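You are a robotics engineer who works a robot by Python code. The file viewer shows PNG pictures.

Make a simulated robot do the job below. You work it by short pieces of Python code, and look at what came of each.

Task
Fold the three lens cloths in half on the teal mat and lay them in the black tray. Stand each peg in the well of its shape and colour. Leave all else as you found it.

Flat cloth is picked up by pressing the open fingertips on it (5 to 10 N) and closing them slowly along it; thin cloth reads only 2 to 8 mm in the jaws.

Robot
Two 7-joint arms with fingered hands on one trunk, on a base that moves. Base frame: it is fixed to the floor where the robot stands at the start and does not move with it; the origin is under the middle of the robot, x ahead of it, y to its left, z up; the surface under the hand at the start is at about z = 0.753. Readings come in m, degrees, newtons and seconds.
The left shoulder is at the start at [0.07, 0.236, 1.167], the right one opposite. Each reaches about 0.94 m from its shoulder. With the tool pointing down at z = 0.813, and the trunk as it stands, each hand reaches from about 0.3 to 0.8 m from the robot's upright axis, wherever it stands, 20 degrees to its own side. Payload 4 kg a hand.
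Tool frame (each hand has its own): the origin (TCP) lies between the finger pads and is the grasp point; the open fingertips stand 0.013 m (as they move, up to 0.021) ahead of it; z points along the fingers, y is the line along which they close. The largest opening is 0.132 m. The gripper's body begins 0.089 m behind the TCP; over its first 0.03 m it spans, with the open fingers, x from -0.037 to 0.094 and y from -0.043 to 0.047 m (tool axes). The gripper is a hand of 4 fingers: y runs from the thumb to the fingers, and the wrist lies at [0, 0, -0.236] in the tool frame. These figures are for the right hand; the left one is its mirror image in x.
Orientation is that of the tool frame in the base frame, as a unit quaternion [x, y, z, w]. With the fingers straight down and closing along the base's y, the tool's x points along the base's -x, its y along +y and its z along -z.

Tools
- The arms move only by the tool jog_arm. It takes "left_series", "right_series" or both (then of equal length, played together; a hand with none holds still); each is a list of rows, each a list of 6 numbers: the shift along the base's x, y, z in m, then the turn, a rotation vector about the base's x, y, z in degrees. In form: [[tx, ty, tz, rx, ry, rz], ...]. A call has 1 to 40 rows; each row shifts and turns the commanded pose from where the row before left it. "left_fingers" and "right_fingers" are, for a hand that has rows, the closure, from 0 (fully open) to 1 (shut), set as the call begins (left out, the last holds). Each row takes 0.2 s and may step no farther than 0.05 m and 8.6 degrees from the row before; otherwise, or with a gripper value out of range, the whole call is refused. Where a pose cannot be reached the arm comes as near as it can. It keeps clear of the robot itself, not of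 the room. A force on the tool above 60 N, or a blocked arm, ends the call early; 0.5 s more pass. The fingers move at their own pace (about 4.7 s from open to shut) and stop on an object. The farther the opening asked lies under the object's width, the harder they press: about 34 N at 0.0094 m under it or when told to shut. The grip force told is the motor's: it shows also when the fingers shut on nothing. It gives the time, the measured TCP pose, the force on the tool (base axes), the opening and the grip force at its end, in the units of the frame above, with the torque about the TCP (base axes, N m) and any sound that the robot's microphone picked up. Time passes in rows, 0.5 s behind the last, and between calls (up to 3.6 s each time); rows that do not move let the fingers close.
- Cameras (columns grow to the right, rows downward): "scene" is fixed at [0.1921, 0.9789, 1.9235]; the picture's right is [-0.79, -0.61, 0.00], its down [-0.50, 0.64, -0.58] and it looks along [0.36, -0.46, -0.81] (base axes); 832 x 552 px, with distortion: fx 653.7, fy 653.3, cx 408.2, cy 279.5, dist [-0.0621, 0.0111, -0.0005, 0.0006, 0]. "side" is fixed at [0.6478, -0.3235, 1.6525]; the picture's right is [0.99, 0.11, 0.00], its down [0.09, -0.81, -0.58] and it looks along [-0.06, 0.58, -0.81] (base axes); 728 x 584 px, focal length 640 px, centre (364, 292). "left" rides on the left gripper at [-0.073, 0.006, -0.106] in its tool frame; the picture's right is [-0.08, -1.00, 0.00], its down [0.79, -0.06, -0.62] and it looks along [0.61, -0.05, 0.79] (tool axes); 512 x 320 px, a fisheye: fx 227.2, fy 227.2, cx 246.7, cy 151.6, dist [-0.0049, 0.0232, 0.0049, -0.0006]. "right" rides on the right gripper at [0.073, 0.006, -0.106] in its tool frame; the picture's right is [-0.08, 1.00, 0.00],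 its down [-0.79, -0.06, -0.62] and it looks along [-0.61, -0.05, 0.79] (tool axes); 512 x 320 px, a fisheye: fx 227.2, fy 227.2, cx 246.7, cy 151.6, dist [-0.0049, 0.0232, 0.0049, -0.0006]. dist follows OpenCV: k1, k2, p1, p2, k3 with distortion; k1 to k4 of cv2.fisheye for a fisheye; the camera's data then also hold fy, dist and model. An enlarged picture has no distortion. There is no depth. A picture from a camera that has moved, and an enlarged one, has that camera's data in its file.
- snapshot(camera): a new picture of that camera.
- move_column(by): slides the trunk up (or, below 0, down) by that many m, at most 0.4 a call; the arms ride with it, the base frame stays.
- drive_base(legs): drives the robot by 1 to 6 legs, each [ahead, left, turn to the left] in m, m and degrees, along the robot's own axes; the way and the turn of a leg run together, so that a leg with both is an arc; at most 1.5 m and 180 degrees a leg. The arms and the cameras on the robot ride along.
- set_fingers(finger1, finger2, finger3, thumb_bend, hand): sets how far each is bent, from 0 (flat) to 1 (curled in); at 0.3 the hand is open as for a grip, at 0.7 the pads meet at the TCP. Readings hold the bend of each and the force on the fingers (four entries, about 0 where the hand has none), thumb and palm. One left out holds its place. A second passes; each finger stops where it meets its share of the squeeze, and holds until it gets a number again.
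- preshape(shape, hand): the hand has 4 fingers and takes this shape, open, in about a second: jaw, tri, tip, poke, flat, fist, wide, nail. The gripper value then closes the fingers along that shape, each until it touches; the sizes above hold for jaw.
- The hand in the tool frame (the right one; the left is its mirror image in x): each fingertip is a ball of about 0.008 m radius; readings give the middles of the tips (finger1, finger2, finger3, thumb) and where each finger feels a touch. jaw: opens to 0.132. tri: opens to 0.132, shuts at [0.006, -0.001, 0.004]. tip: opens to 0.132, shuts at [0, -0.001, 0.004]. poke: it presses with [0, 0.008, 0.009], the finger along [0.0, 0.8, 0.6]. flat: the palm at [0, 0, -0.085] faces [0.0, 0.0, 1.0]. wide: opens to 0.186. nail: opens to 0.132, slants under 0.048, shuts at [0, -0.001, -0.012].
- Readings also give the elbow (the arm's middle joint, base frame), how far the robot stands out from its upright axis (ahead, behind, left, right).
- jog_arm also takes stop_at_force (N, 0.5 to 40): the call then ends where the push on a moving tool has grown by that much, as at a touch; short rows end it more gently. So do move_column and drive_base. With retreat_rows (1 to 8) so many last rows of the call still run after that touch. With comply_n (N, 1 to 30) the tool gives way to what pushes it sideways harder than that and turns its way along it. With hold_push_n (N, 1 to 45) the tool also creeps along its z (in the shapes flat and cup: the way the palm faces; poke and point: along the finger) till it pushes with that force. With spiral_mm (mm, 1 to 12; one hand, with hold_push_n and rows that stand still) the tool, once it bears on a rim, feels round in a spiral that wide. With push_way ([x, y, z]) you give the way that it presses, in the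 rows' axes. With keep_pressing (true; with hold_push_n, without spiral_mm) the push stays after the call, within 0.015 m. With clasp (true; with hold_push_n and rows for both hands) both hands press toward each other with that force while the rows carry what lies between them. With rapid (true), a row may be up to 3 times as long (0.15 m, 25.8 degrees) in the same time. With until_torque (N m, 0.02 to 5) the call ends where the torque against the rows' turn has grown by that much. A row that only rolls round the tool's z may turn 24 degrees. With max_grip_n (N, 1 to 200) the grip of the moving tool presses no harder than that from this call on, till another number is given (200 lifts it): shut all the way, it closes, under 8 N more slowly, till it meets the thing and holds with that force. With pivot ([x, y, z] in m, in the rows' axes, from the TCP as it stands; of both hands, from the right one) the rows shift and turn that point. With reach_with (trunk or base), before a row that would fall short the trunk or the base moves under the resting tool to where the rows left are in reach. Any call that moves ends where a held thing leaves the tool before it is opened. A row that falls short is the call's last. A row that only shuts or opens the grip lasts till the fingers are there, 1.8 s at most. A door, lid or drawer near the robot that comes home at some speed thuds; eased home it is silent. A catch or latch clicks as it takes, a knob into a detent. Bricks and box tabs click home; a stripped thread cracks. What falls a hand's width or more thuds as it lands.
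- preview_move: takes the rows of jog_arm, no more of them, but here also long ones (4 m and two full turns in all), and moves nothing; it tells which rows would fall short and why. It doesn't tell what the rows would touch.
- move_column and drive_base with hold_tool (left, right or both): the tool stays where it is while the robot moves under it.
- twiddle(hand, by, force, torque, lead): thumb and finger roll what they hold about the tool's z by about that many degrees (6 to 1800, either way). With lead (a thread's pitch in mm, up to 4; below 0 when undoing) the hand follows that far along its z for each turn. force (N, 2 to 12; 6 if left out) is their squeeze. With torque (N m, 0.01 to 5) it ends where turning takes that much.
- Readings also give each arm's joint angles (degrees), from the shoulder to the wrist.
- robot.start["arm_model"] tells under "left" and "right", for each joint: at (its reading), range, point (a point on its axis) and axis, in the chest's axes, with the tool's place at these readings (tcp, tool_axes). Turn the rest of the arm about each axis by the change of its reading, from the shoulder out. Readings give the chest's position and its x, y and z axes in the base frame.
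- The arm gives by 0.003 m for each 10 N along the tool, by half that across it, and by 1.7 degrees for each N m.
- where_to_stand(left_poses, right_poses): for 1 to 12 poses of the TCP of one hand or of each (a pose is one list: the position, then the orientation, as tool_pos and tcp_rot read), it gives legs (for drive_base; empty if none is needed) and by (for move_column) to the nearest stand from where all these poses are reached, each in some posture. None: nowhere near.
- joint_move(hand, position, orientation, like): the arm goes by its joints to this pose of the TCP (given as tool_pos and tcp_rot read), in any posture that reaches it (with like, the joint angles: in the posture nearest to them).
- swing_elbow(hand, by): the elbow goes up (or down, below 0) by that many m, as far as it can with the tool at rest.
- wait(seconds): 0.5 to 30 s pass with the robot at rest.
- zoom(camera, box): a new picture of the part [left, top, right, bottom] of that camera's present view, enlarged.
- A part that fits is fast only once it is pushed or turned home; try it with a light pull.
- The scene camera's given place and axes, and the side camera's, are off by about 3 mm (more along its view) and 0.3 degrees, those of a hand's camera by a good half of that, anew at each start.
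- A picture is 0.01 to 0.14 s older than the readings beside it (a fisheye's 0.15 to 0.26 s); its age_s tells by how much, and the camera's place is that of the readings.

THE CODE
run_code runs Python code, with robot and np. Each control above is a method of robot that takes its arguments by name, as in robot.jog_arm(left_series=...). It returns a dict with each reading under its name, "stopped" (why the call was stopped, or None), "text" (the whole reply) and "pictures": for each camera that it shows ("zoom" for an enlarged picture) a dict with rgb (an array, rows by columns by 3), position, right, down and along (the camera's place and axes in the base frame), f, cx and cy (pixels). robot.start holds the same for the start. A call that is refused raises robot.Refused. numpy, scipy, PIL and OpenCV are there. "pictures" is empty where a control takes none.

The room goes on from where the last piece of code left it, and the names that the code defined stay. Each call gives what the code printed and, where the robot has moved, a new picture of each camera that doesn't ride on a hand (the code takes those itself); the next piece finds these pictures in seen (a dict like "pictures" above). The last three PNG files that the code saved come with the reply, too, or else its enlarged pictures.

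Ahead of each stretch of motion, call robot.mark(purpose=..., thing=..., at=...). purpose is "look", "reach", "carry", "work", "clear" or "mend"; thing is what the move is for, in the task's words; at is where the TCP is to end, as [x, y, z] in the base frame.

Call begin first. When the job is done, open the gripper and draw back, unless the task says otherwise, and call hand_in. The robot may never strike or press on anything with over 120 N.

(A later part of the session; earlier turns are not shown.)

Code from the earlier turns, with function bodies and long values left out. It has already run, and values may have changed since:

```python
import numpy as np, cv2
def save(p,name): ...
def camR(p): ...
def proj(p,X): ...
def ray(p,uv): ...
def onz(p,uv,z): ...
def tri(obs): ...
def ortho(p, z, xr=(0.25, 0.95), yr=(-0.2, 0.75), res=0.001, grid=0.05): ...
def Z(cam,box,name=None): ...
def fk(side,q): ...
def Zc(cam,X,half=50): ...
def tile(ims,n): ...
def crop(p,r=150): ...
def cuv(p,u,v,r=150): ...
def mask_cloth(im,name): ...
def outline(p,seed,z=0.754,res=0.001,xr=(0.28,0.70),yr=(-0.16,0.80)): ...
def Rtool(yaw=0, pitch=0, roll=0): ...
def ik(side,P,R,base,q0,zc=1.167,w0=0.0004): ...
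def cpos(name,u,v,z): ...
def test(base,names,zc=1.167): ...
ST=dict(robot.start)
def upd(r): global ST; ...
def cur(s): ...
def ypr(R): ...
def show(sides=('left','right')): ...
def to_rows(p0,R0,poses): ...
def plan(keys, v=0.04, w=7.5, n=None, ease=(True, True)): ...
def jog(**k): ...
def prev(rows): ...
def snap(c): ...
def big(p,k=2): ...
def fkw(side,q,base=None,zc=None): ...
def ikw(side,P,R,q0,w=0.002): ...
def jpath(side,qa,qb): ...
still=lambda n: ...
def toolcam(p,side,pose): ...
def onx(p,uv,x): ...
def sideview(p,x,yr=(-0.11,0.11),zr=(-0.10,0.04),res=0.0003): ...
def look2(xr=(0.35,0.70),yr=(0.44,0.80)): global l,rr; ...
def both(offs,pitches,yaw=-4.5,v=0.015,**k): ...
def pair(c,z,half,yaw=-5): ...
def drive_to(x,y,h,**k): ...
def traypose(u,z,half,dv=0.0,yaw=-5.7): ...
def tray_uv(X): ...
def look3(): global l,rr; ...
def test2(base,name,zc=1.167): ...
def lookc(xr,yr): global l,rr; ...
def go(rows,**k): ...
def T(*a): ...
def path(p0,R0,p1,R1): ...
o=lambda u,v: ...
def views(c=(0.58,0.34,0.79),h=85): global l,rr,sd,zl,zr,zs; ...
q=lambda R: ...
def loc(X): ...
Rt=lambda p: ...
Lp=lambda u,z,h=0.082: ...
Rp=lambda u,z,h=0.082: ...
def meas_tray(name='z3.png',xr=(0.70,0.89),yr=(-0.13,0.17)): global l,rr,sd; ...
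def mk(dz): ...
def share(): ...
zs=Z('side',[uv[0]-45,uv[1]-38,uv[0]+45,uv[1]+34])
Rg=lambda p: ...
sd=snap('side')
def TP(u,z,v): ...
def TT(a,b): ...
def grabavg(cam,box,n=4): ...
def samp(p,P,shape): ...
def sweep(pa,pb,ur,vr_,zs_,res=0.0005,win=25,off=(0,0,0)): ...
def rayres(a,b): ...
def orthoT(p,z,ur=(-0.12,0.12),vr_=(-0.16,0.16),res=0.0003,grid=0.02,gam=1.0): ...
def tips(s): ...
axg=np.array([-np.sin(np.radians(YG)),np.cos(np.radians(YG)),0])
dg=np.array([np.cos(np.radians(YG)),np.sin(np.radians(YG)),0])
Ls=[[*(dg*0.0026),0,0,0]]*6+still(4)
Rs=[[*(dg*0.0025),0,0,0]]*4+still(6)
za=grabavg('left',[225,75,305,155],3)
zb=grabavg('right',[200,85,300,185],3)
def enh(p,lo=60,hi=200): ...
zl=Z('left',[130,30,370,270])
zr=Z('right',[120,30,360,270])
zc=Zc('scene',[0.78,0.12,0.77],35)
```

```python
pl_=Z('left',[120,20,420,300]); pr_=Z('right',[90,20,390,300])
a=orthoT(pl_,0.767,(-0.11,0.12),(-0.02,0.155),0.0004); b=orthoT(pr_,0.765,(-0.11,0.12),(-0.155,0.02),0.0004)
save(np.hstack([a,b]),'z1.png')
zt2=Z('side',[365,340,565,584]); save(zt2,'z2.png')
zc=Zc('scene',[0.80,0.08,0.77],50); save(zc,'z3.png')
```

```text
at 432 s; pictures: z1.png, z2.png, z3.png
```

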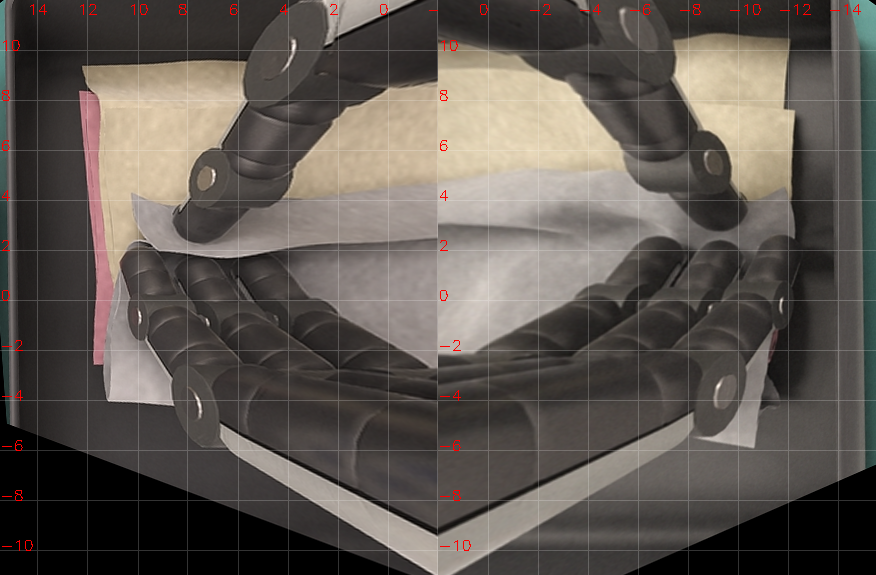

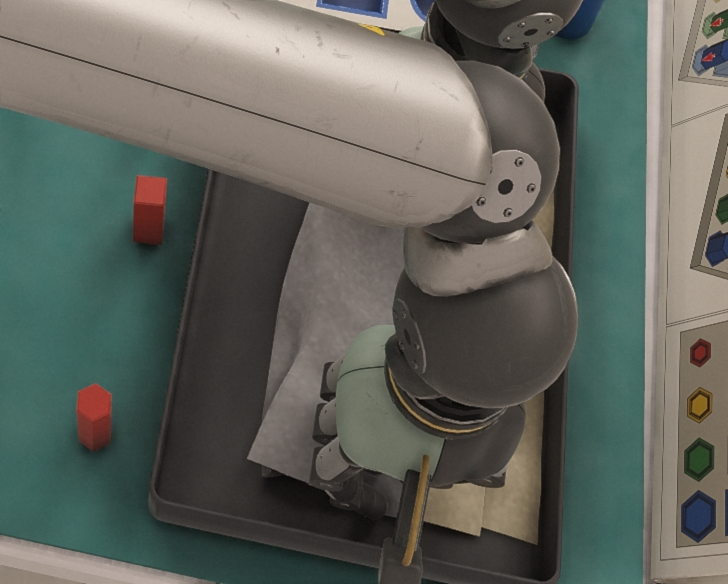

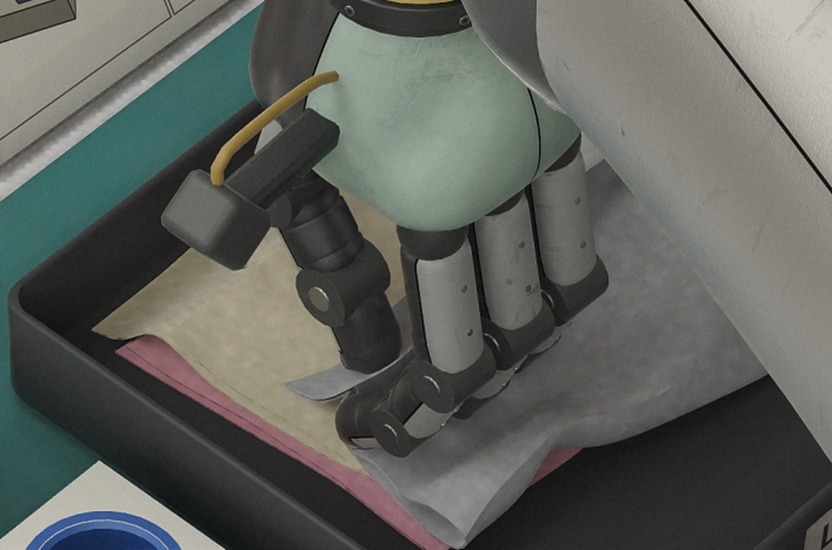

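```python
robot.mark(purpose='mend',thing='grey lens cloth',at=np.round(TP(0.012,0.775,-0.069),3).tolist())
pr,Rr=cur('right')
r=jog(right_series=[[0,0,0.004,0,0,0],[*(dg*-0.001+[0,0,0.008]),0,0,0]])
rows=plan({'right':[(TP(0.018,0.800,-0.089),Rt(-0.5)),(TP(0.013,0.802,-0.074),Rt(-0.8)),(TP(0.012,0.797,-0.069),Rt(-0.8))]},n=6,ease=(False,True))
r=go(rows,right_fingers=0.655); show()
zl=Z('left',[170,100,330,260]); zr=Z('right',[140,40,350,250]); save(tile([zl['rgb'],zr['rgb']],2),'z1.png')
b=orthoT(zr,0.768,(-0.07,0.10),(-0.155,0.02),0.0003); save(b,'z2.png')
print([np.round(np.r_[tray_uv(t),t[2]],4).tolist() for t in tips('right')])
```

```text
t 435.5 stopped None base [0.1614, 0.2742, -18.1] chest [0.1664, 0.2681, 1.2512]
  left [0.789  0.1005 0.7757] ypr [-5.8 -1.  -0. ] F [-0.1, 0.6, 2.3] gap 0.0053 grip 0.8 ff [0.0, 0.0, 0.0, 0.0, 0.0, 0.0] q [84.7, -9.0, -131.1, 37.0, -59.0, 28.1, -22.3]
  right [ 0.7642 -0.0438  0.7984] ypr [-5.5 -0.7 -0.1] F [-0.5, 0.6, 0.0] gap 0.0451 grip 0.0 ff [0.0, 0.0, 0.0, 0.0, 0.0, 0.0] q [84.3, 0.8, -117.8, 36.3, -68.5, 18.5, -62.1]
[[-0.0197, -0.0925, 0.7937], [-0.0189, -0.0694, 0.794], [-0.0199, -0.0464, 0.7937], [0.043, -0.0692, 0.7935]]
at 435 s; pictures: scene, side, z1.png, z2.png
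```

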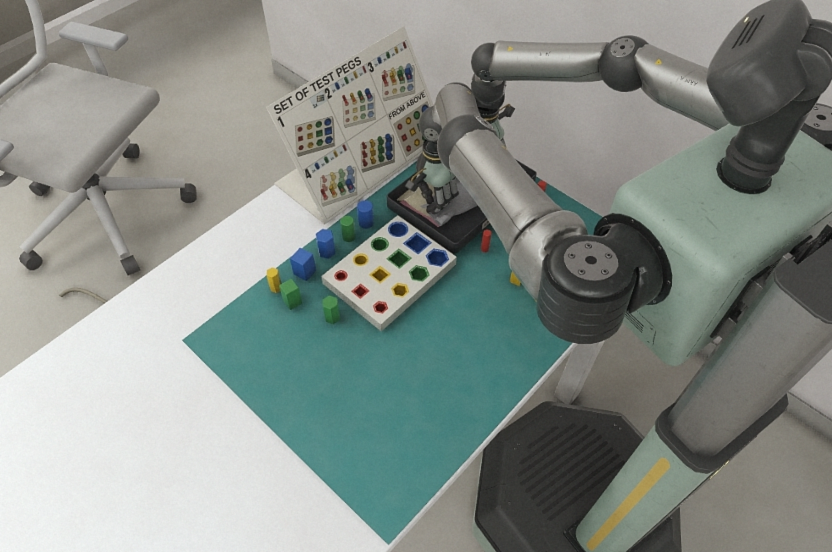

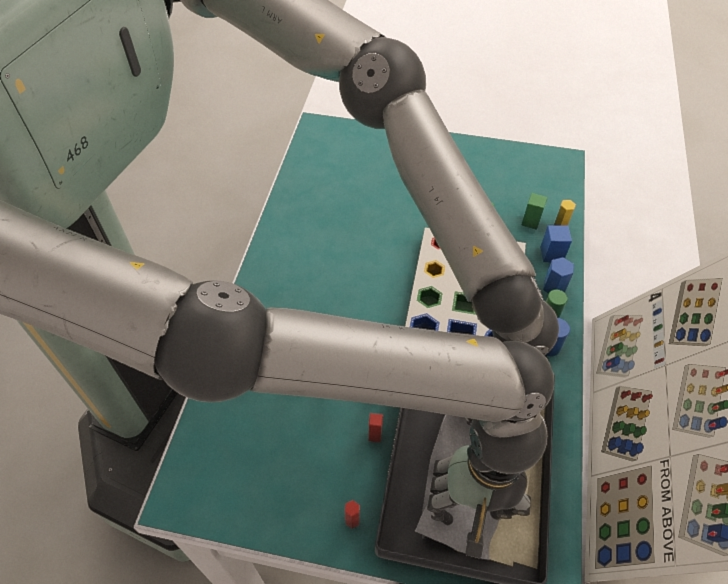

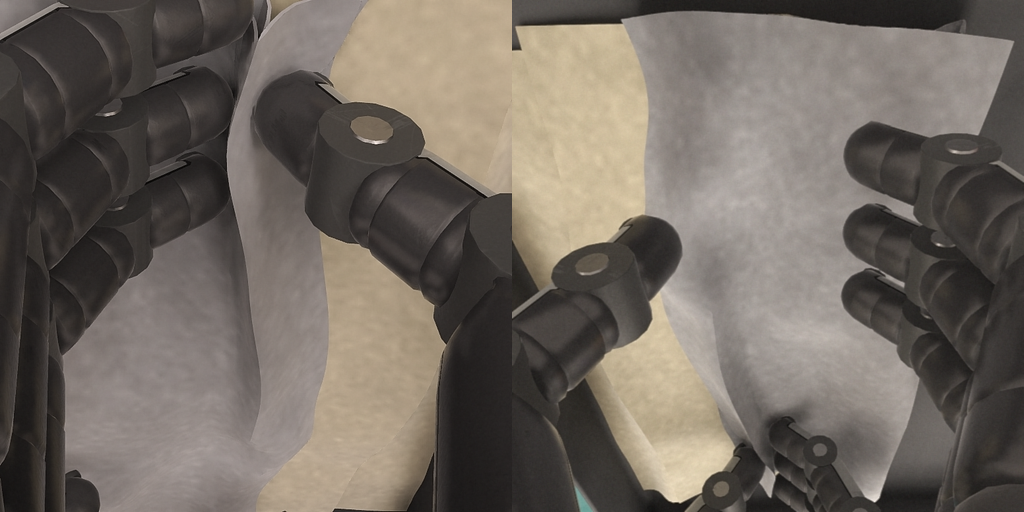

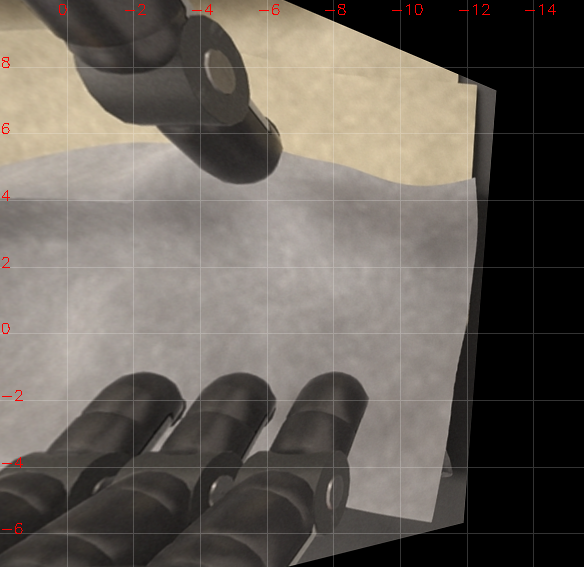

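```python
rows=plan({'right':[(TP(0.0125,0.777,-0.069),Rt(-1.3))]},n=4,ease=(False,True))
r=go(rows)
r=jog(right_series=still(5),hold_push_n=5); show(['right']); sh=share()
zr=Z('right',[140,40,350,250]); save(zr,'z1.png')
```

```text
t 438.7 stopped None base [0.1614, 0.2742, -18.1] chest [0.1661, 0.2684, 1.251]
  right [ 0.7656 -0.044   0.7731] ypr [-6.  -1.2  0.2] F [-0.6, -0.4, 4.8] gap 0.0455 grip 0.1 ff [0.1, 0.1, 0.1, 0.0, 0.0, 0.0] q [80.0, -4.4, -121.2, 24.6, -67.6, 22.9, -65.9]
{'left': array([0.013, 2.   ]), 'right': array([0.131, 4.7  ])}
at 439 s; pictures: scene, side, z1.png
```

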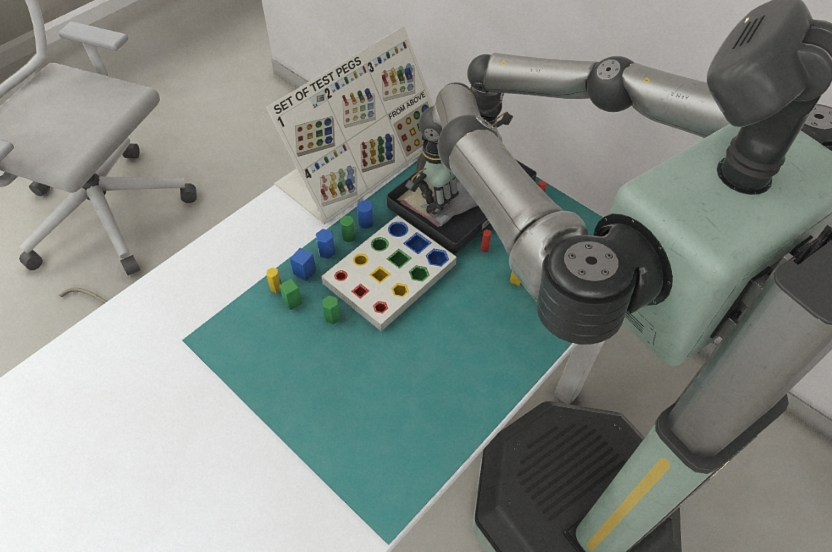

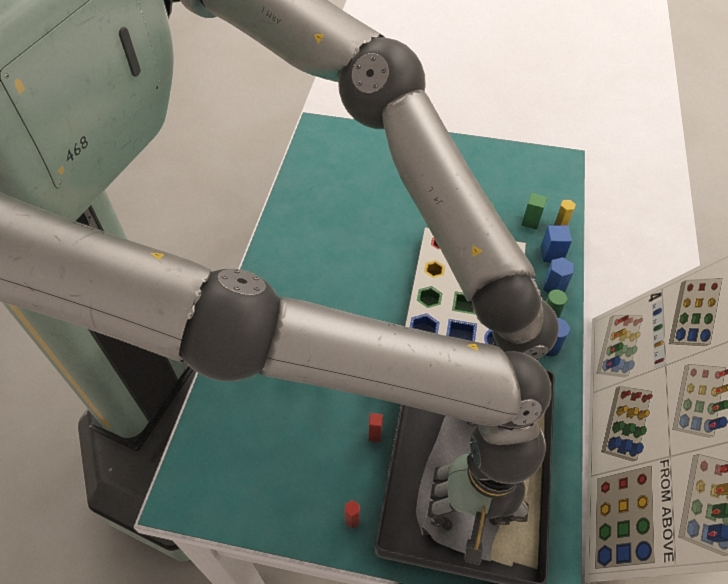

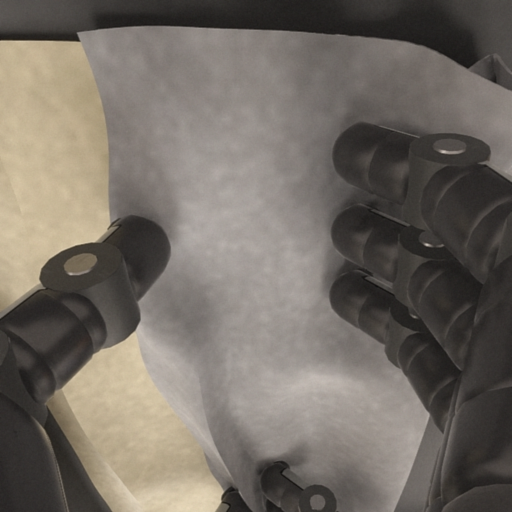

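```python
r=jog(right_series=[[0,0,0,*(axg*0.9)]]+still(3),hold_push_n=5); sh=share()
if abs(sh['right'][0]/sh['right'][1])<0.02:
    r=jog(right_series=still(9),right_fingers=0.92,hold_push_n=5)
show(); print(ST['left_bend'],ST['right_bend'])
zl=Z('left',[190,170,310,290]); zr=Z('right',[150,30,340,220]); save(tile([zl['rgb'],zr['rgb']],2),'z1.png')
zc=Z('side',[430,495,530,575]); save(zc,'z2.png')
```

```text
{'left': array([-0.023,  1.1  ]), 'right': array([-0.07,  5.3 ])}
t 442.8 stopped None base [0.1614, 0.2742, -18.1] chest [0.1661, 0.2687, 1.251]
  left [0.7892 0.1012 0.7759] ypr [-5.8 -1.  -0. ] F [-0.1, -0.1, 1.6] gap 0.0056 grip 1.2 ff [0.0, 0.0, 0.1, 0.0, 0.0, 0.0] q [84.7, -9.0, -131.2, 36.9, -59.0, 28.2, -22.3]
  right [ 0.7658 -0.044   0.7719] ypr [-5.9 -2.  -0. ] F [-0.2, 0.8, 6.2] gap 0.0088 grip 1.3 ff [0.0, 0.0, 0.1, 0.1, 0.0, 0.1] q [79.0, -8.0, -128.4, 18.7, -66.8, 30.5, -65.8]
[0.7, 0.68, 0.68, 0.68] [0.7, 0.68, 0.69, 0.68]
at 443 s; pictures: scene, side, z1.png, z2.png
```

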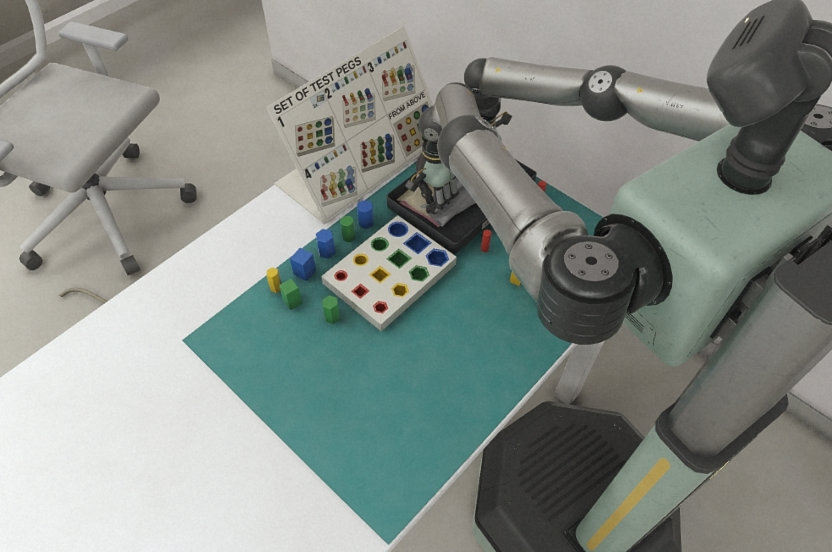

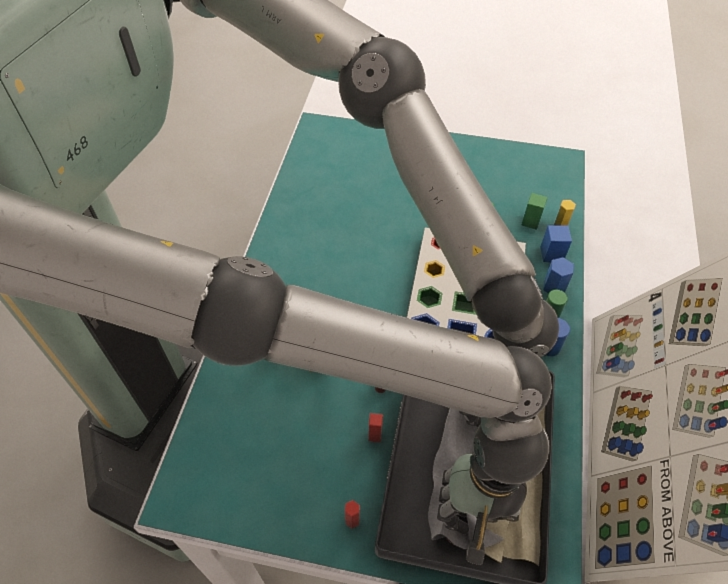

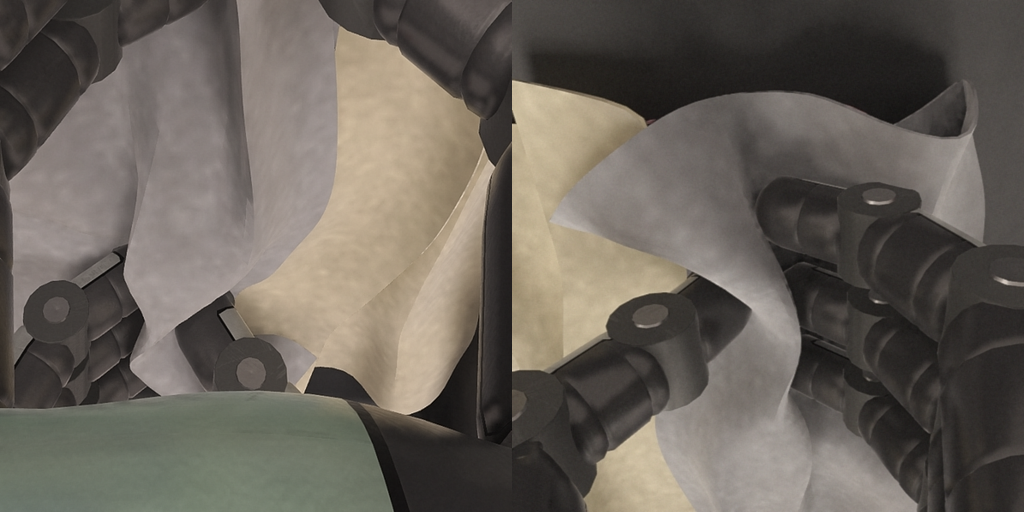

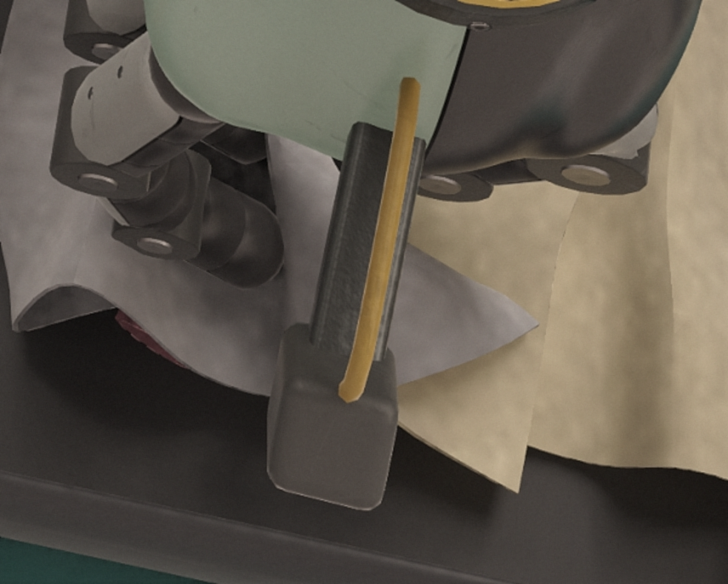

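```python
pl,Rl=cur('left'); pr,Rr=cur('right')
robot.mark(purpose='mend',thing='grey lens cloth',at=np.round((pl+pr)/2+[-0.01,0,0.035],3).tolist())
upd(robot.set_fingers(finger1=0.69,finger2=0.735,finger3=0.69,thumb_bend=0.725,hand='left'))
rows=plan({'left':[(pl+[0,0,0.012],Rl),(pl-dg*0.018+[0,0,0.038],Rt(0))],'right':[(pr+[0,0,0.012],Rr),(pr-dg*0.008+[0,0.002,0.040],Rt(0))]},v=0.008)
r=go(rows); show(); print(ST['left_bend'],ST['right_bend'])
zl=Z('left',[130,30,390,290]); zr=Z('right',[110,30,370,290]); save(tile([zl['rgb'],zr['rgb']],2),'z1.png')
zc=Z('side',[410,470,560,584]); save(zc,'z2.png')
zd=Zc('scene',[0.78,0.08,0.78],50); save(zd,'z3.png')
```

```text
t 446.4 stopped None base [0.1614, 0.2742, -18.1] chest [0.167, 0.2679, 1.2518]
  left [0.7707 0.1031 0.813 ] ypr [-6.  -0.2 -0.1] F [0.0, 0.2, 0.0] gap 0.0147 grip 0.1 ff [0.1, 0.0, 0.1, 0.0, 0.1, 0.0] q [89.3, -1.8, -120.5, 51.9, -64.5, 17.6, -20.0]
  right [ 0.7575 -0.0404  0.8102] ypr [-5.8 -0.5  0.1] F [-0.4, 0.5, 0.1] gap 0.008 grip 0.5 ff [0.0, 0.1, 0.0, 0.0, 0.0, 0.0] q [86.5, 4.3, -116.6, 44.5, -68.2, 16.4, -58.1]
[0.69, 0.7, 0.69, 0.7] [0.68, 0.69, 0.68, 0.67]
at 446 s; pictures: scene, side, z1.png, z2.png, z3.png
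```

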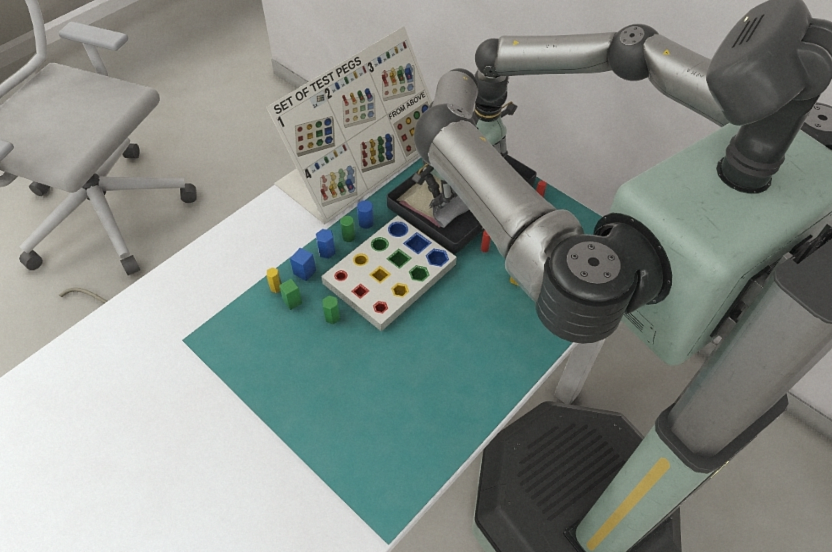

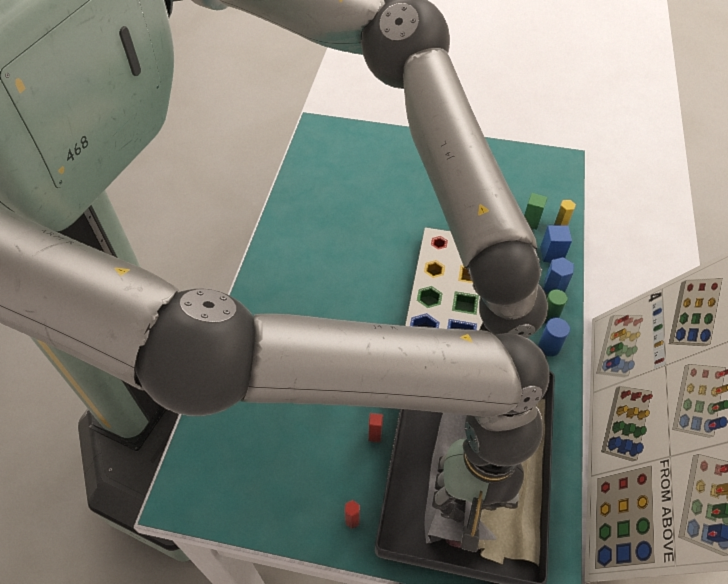

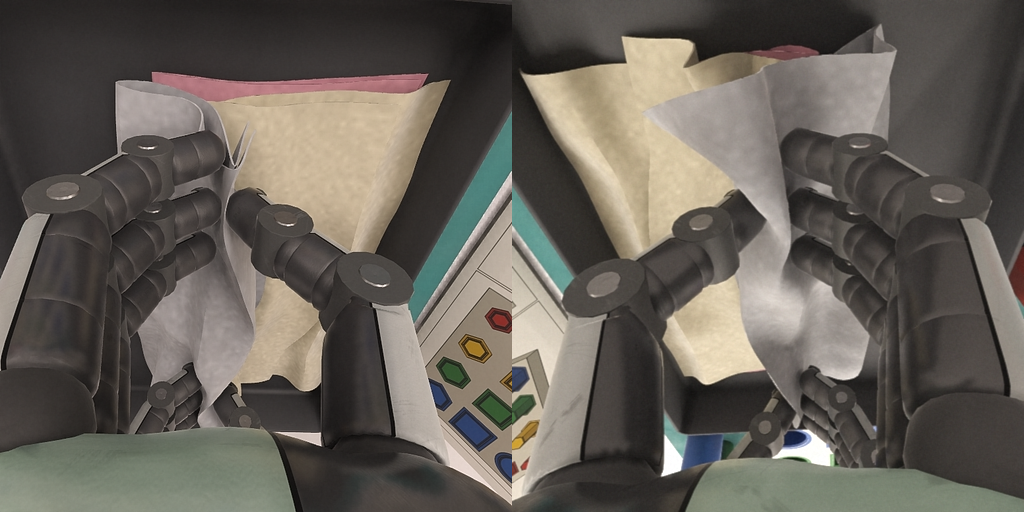

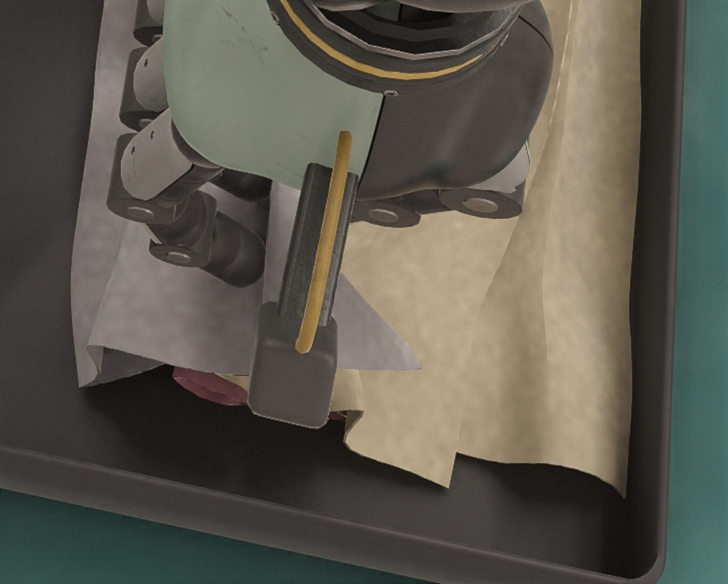

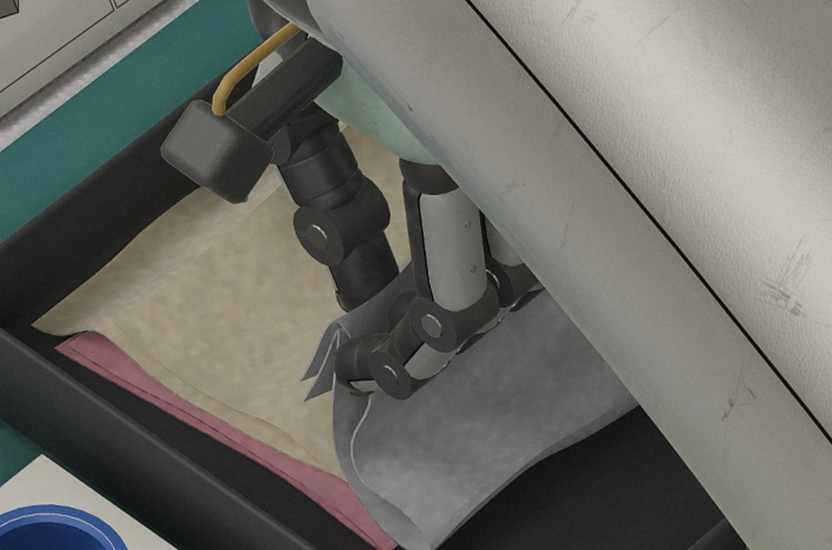

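```python
za=grabavg('left',[215,195,295,275],3); zb=grabavg('right',[150,40,270,160],3)
save(tile([enh(za,40,210),enh(zb,40,220)],2),'z1.png')
zc=grabavg('right',[170,130,290,250],3); save(enh(zc,40,230),'z2.png')
```

```text
at 446 s; pictures: z1.png, z2.png
```

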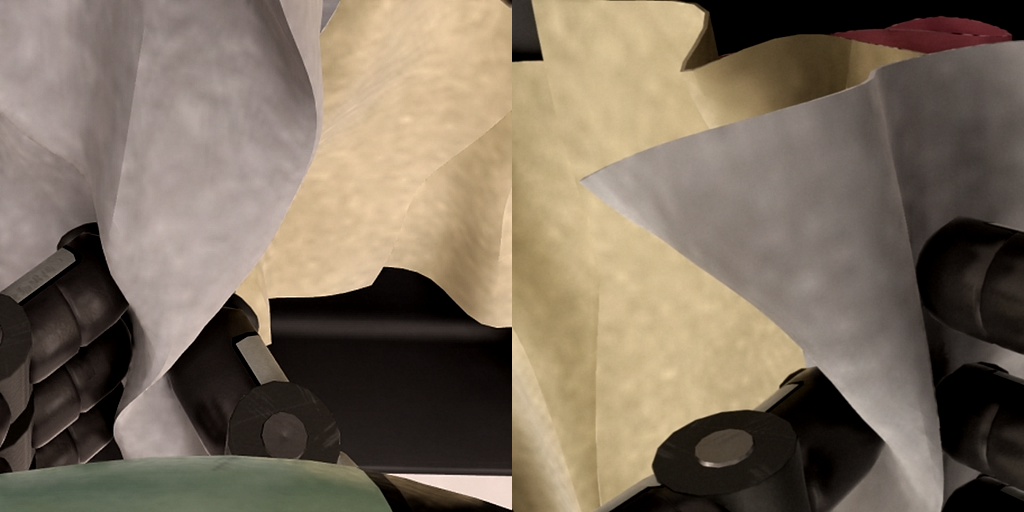

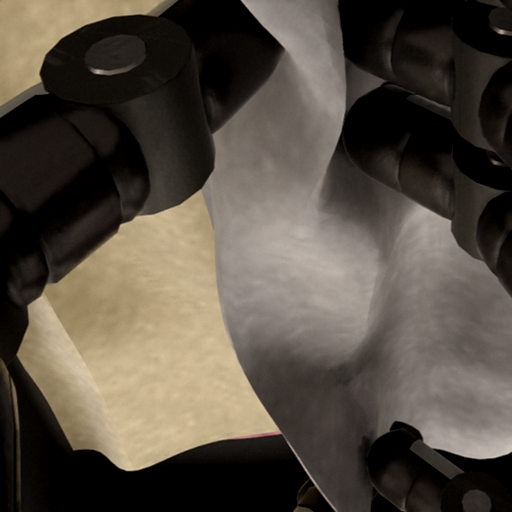

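```python
upd(robot.set_fingers(finger1=0.69,finger2=0.735,finger3=0.69,thumb_bend=0.725,hand='right'))
pl,Rl=cur('left'); pr,Rr=cur('right')
ul,vl=tray_uv(pl); ur_,vr=tray_uv(pr); print(ul,vl,ur_,vr)
robot.mark(purpose='mend',thing='grey lens cloth',at=np.round(TP(-0.06,0.925,0.005),3).tolist())
rows=plan({'left':[(TP(-0.015,0.85,vl),Rt(2)),(TP(-0.03,0.895,vl),Rt(3)),(TP(-0.065,0.93,vl-0.002),Rt(2))],'right':[(TP(-0.015,0.85,vr+0.001),Rt(2)),(TP(-0.03,0.895,vr+0.001),Rt(3)),(TP(-0.065,0.93,vr),Rt(2))]},v=0.015)
r=go(rows); show(); print(ST['left_bend'],ST['right_bend'])
views((0.74,0.03,0.82),125)
zd=Zc('scene',[0.75,0.06,0.80],55); save(zd,'z3.png')
```

```text
0.0029895418933505976 0.0777815057662675 0.004146920357971963 -0.06671801144776902
t 450.6 stopped None base [0.1614, 0.2742, -18.1] chest [0.1663, 0.2679, 1.2511]
  left [0.7027 0.1079 0.9303] ypr [-5.7  2.3  0.2] F [0.0, 0.2, 0.1] gap 0.015 grip 0.1 ff [0.0, 0.0, 0.0, 0.0, 0.0, 0.2] q [104.2, 6.9, -113.0, 83.1, -70.5, 13.9, -1.5]
  right [ 0.6879 -0.0342  0.9304] ypr [-5.6  2.4 -0. ] F [-0.3, 0.2, 0.0] gap 0.0154 grip 0.1 ff [0.0, 0.1, 0.1, 0.0, 0.0, 0.1] q [103.1, 22.1, -112.4, 85.4, -72.0, 11.3, -39.1]
[0.69, 0.7, 0.69, 0.7] [0.69, 0.7, 0.69, 0.7]
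at 451 s; pictures: scene, side, z1.png, z2.png, z3.png
```

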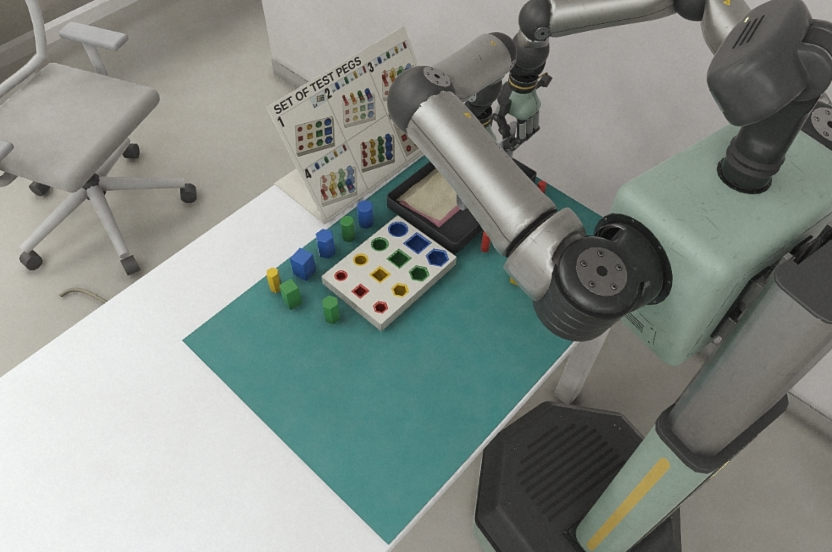

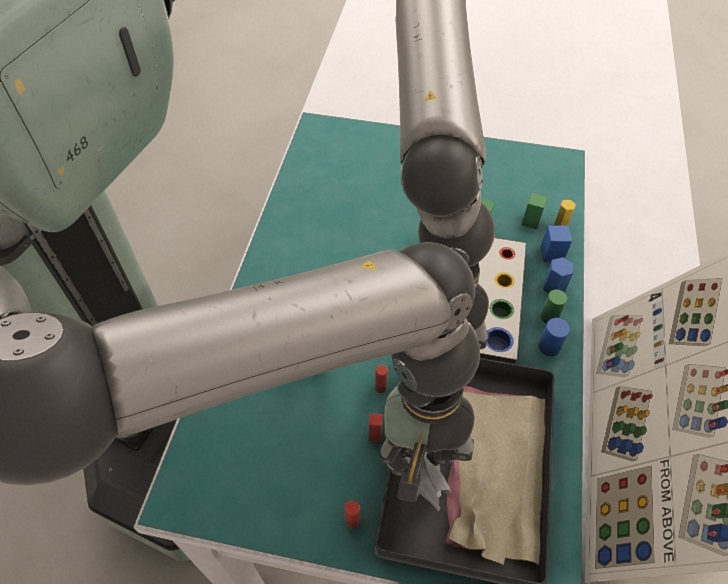

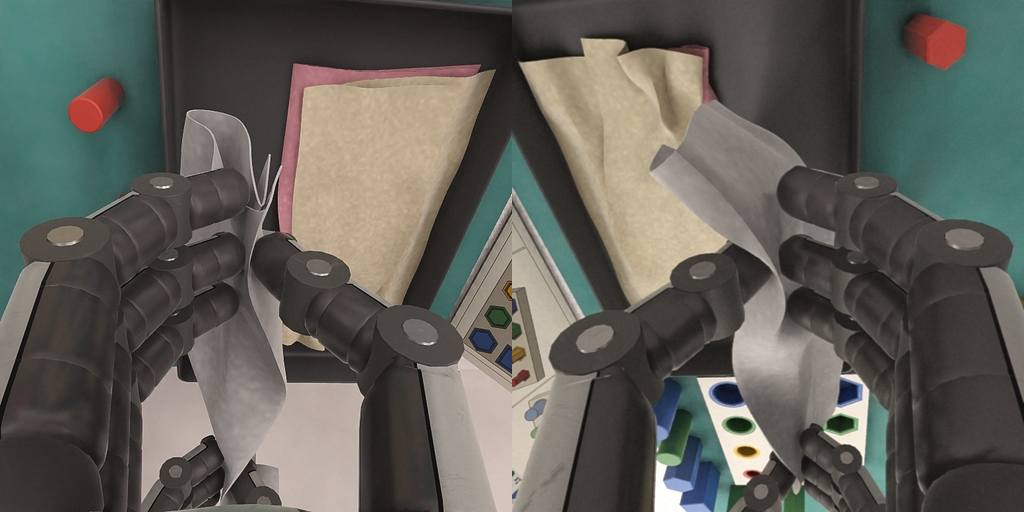

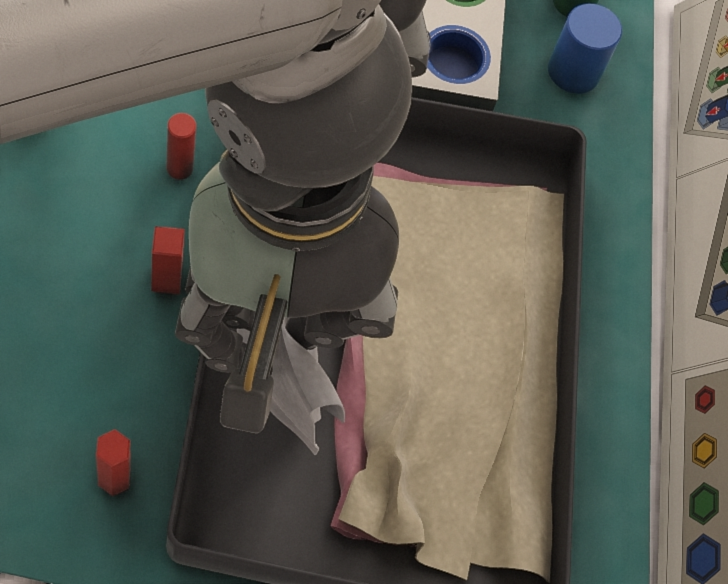

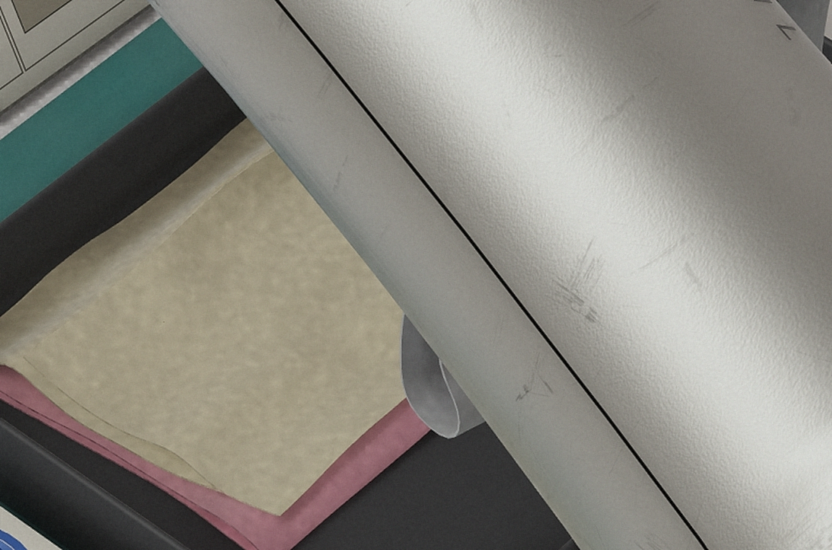

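```python
za=grabavg('right',[170,45,290,165],3); zb=grabavg('left',[190,50,300,160],3)
save(tile([enh(za,40,220),enh(zb,40,220)],2),'z1.png')
zc=grabavg('side',[400,455,470,520],3); save(enh(zc,30,200),'z2.png')
zd=grabavg('left',[190,130,310,270],3); ze=grabavg('right',[190,130,310,270],3); save(tile([enh(zd,40,220),enh(ze,40,220)],2),'z3.png')
```

```text
at 451 s; pictures: z1.png, z2.png, z3.png
```

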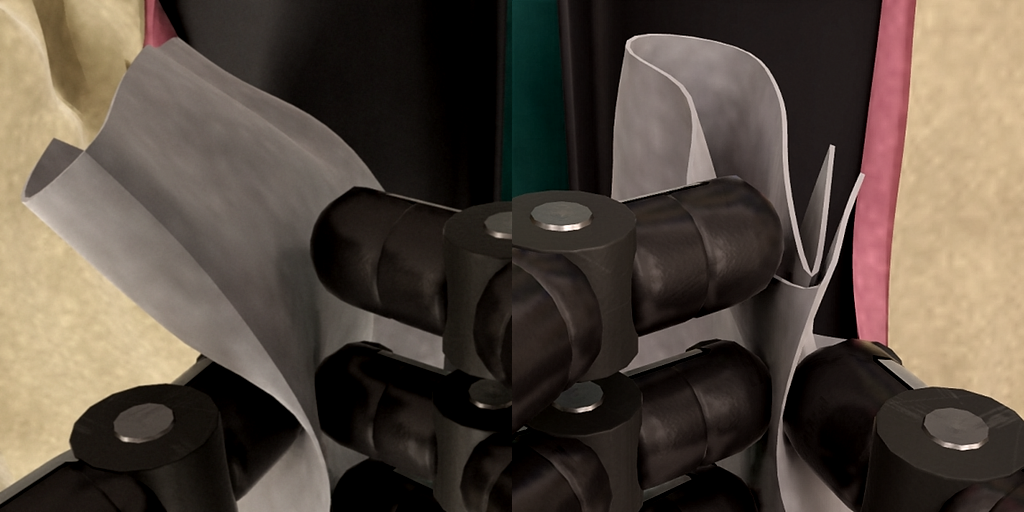

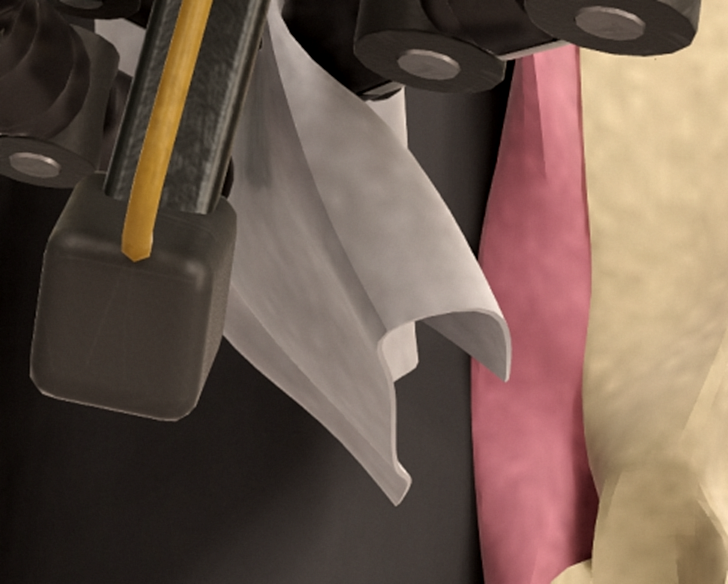

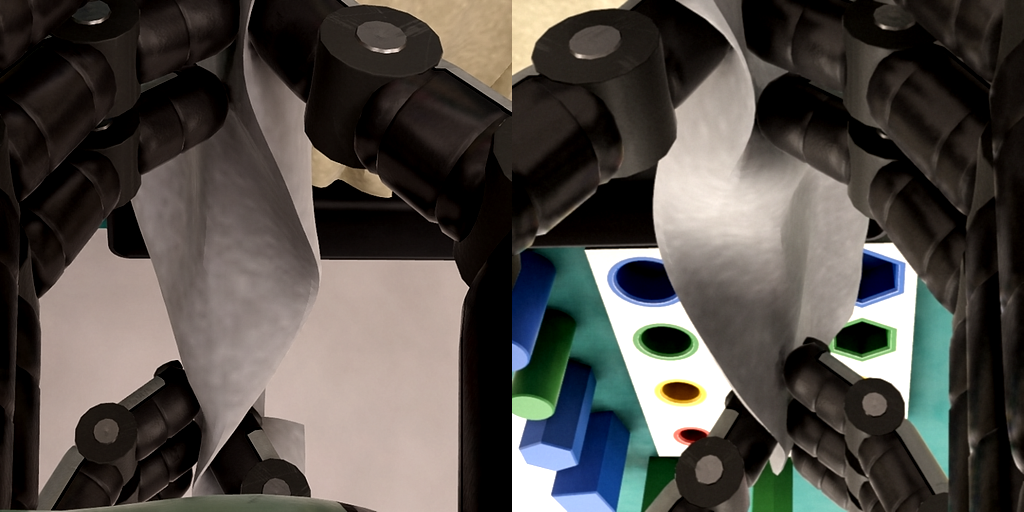

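```python
X=T((za,(165,38)),(zc,(398,503))); X2=T((za,(53,139)),(zc,(507,381)))
print([np.round(onz(zb,(150,35),z)[0],3).tolist() for z in (0.81,0.82,0.83,0.84,0.85)])
zd=Zc('scene',[0.75,0.06,0.80],55); X3=T((zb,(170,35)),(zd,(448,437)))
save(orthoT(zs,0.765),'z1.png')
```

```text
[ 0.7147 -0.0765  0.8592] [0.0033 0.0033]
[ 0.7222 -0.0759  0.9125] [0.0027 0.0027]
[[0.683, 0.127, 0.81], [0.684, 0.13, 0.82], [0.685, 0.132, 0.83], [0.686, 0.134, 0.84], [0.686, 0.137, 0.85]]
[0.6893 0.1324 0.8309] [0.0005 0.0005]
at 451 s; pictures: z1.png
```

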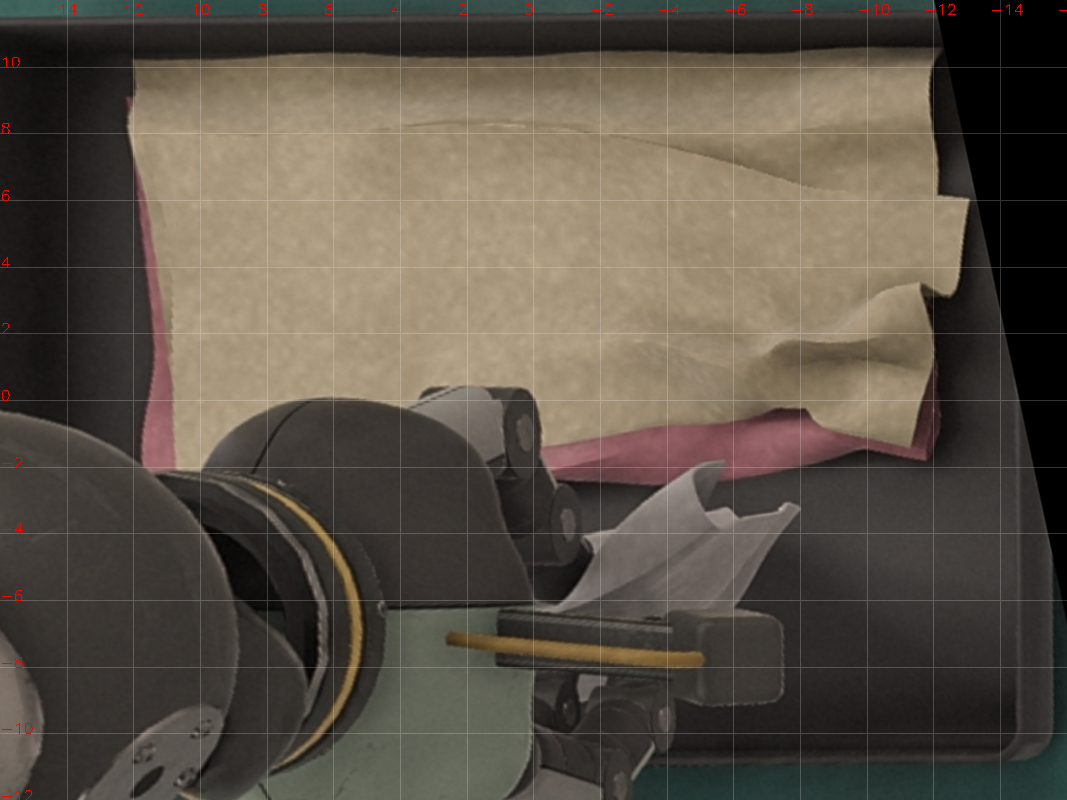

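```python
YG=-5.0; axg=np.array([-np.sin(np.radians(YG)),np.cos(np.radians(YG)),0]); dg=np.array([np.cos(np.radians(YG)),np.sin(np.radians(YG)),0])
pl,_=cur('left'); pr,_=cur('right'); sp=np.linalg.norm(pl-pr); print(sp)
robot.mark(purpose='mend',thing='grey lens cloth',at=[0.50,0.02,0.78])
wp=[((0.63,0.102,0.943),0),((0.52,0.095,0.932),-1),((0.445,0.097,0.895),-2),((0.425,0.099,0.860),-2),((0.448,0.097,0.830),-2),((0.480,0.094,0.800),-1),((0.505,0.092,0.782),0)]
kl=[(np.array(p),Rg(a)) for p,a in wp]; kr=[(np.array(p)-axg*(sp-0.001)+[0,0,-0.002*(i>=5)],Rg(a)) for i,(p,a) in enumerate(wp)]
rows=plan({'left':kl,'right':kr},v=0.018); print(len(rows['left_series']))
r=go(rows); show()
views((0.47,0.0,0.77),100)
l=snap('left'); rr=snap('right')
save(tile([ortho(p,z,(0.36,0.60),(-0.14,0.19),0.0006) for p,z in ((l,0.757),(rr,0.7545),(sd,0.754))],2),'z3.png')
```

```text
0.14286868096262387
26
t 457.0 stopped None base [0.1614, 0.2742, -18.1] chest [0.165, 0.2674, 1.2511]
  left [0.5043 0.092  0.7817] ypr [-4.7  0.2  0. ] F [-0.1, 0.1, 0.4] gap 0.015 grip 0.1 ff [0.0, 0.0, 0.0, 0.0, 0.1, 0.0] q [88.8, -4.0, -117.9, 98.4, -62.6, -5.4, 24.7]
  right [ 0.4929 -0.0493  0.7796] ypr [-4.9 -0.   0.2] F [-0.6, 0.3, 0.3] gap 0.0154 grip 0.0 ff [0.0, 0.0, 0.1, 0.1, 0.0, 0.0] q [89.1, 40.6, -120.6, 115.5, -61.5, -13.6, -31.5]
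at 458 s; pictures: scene, side, z1.png, z2.png, z3.png
```

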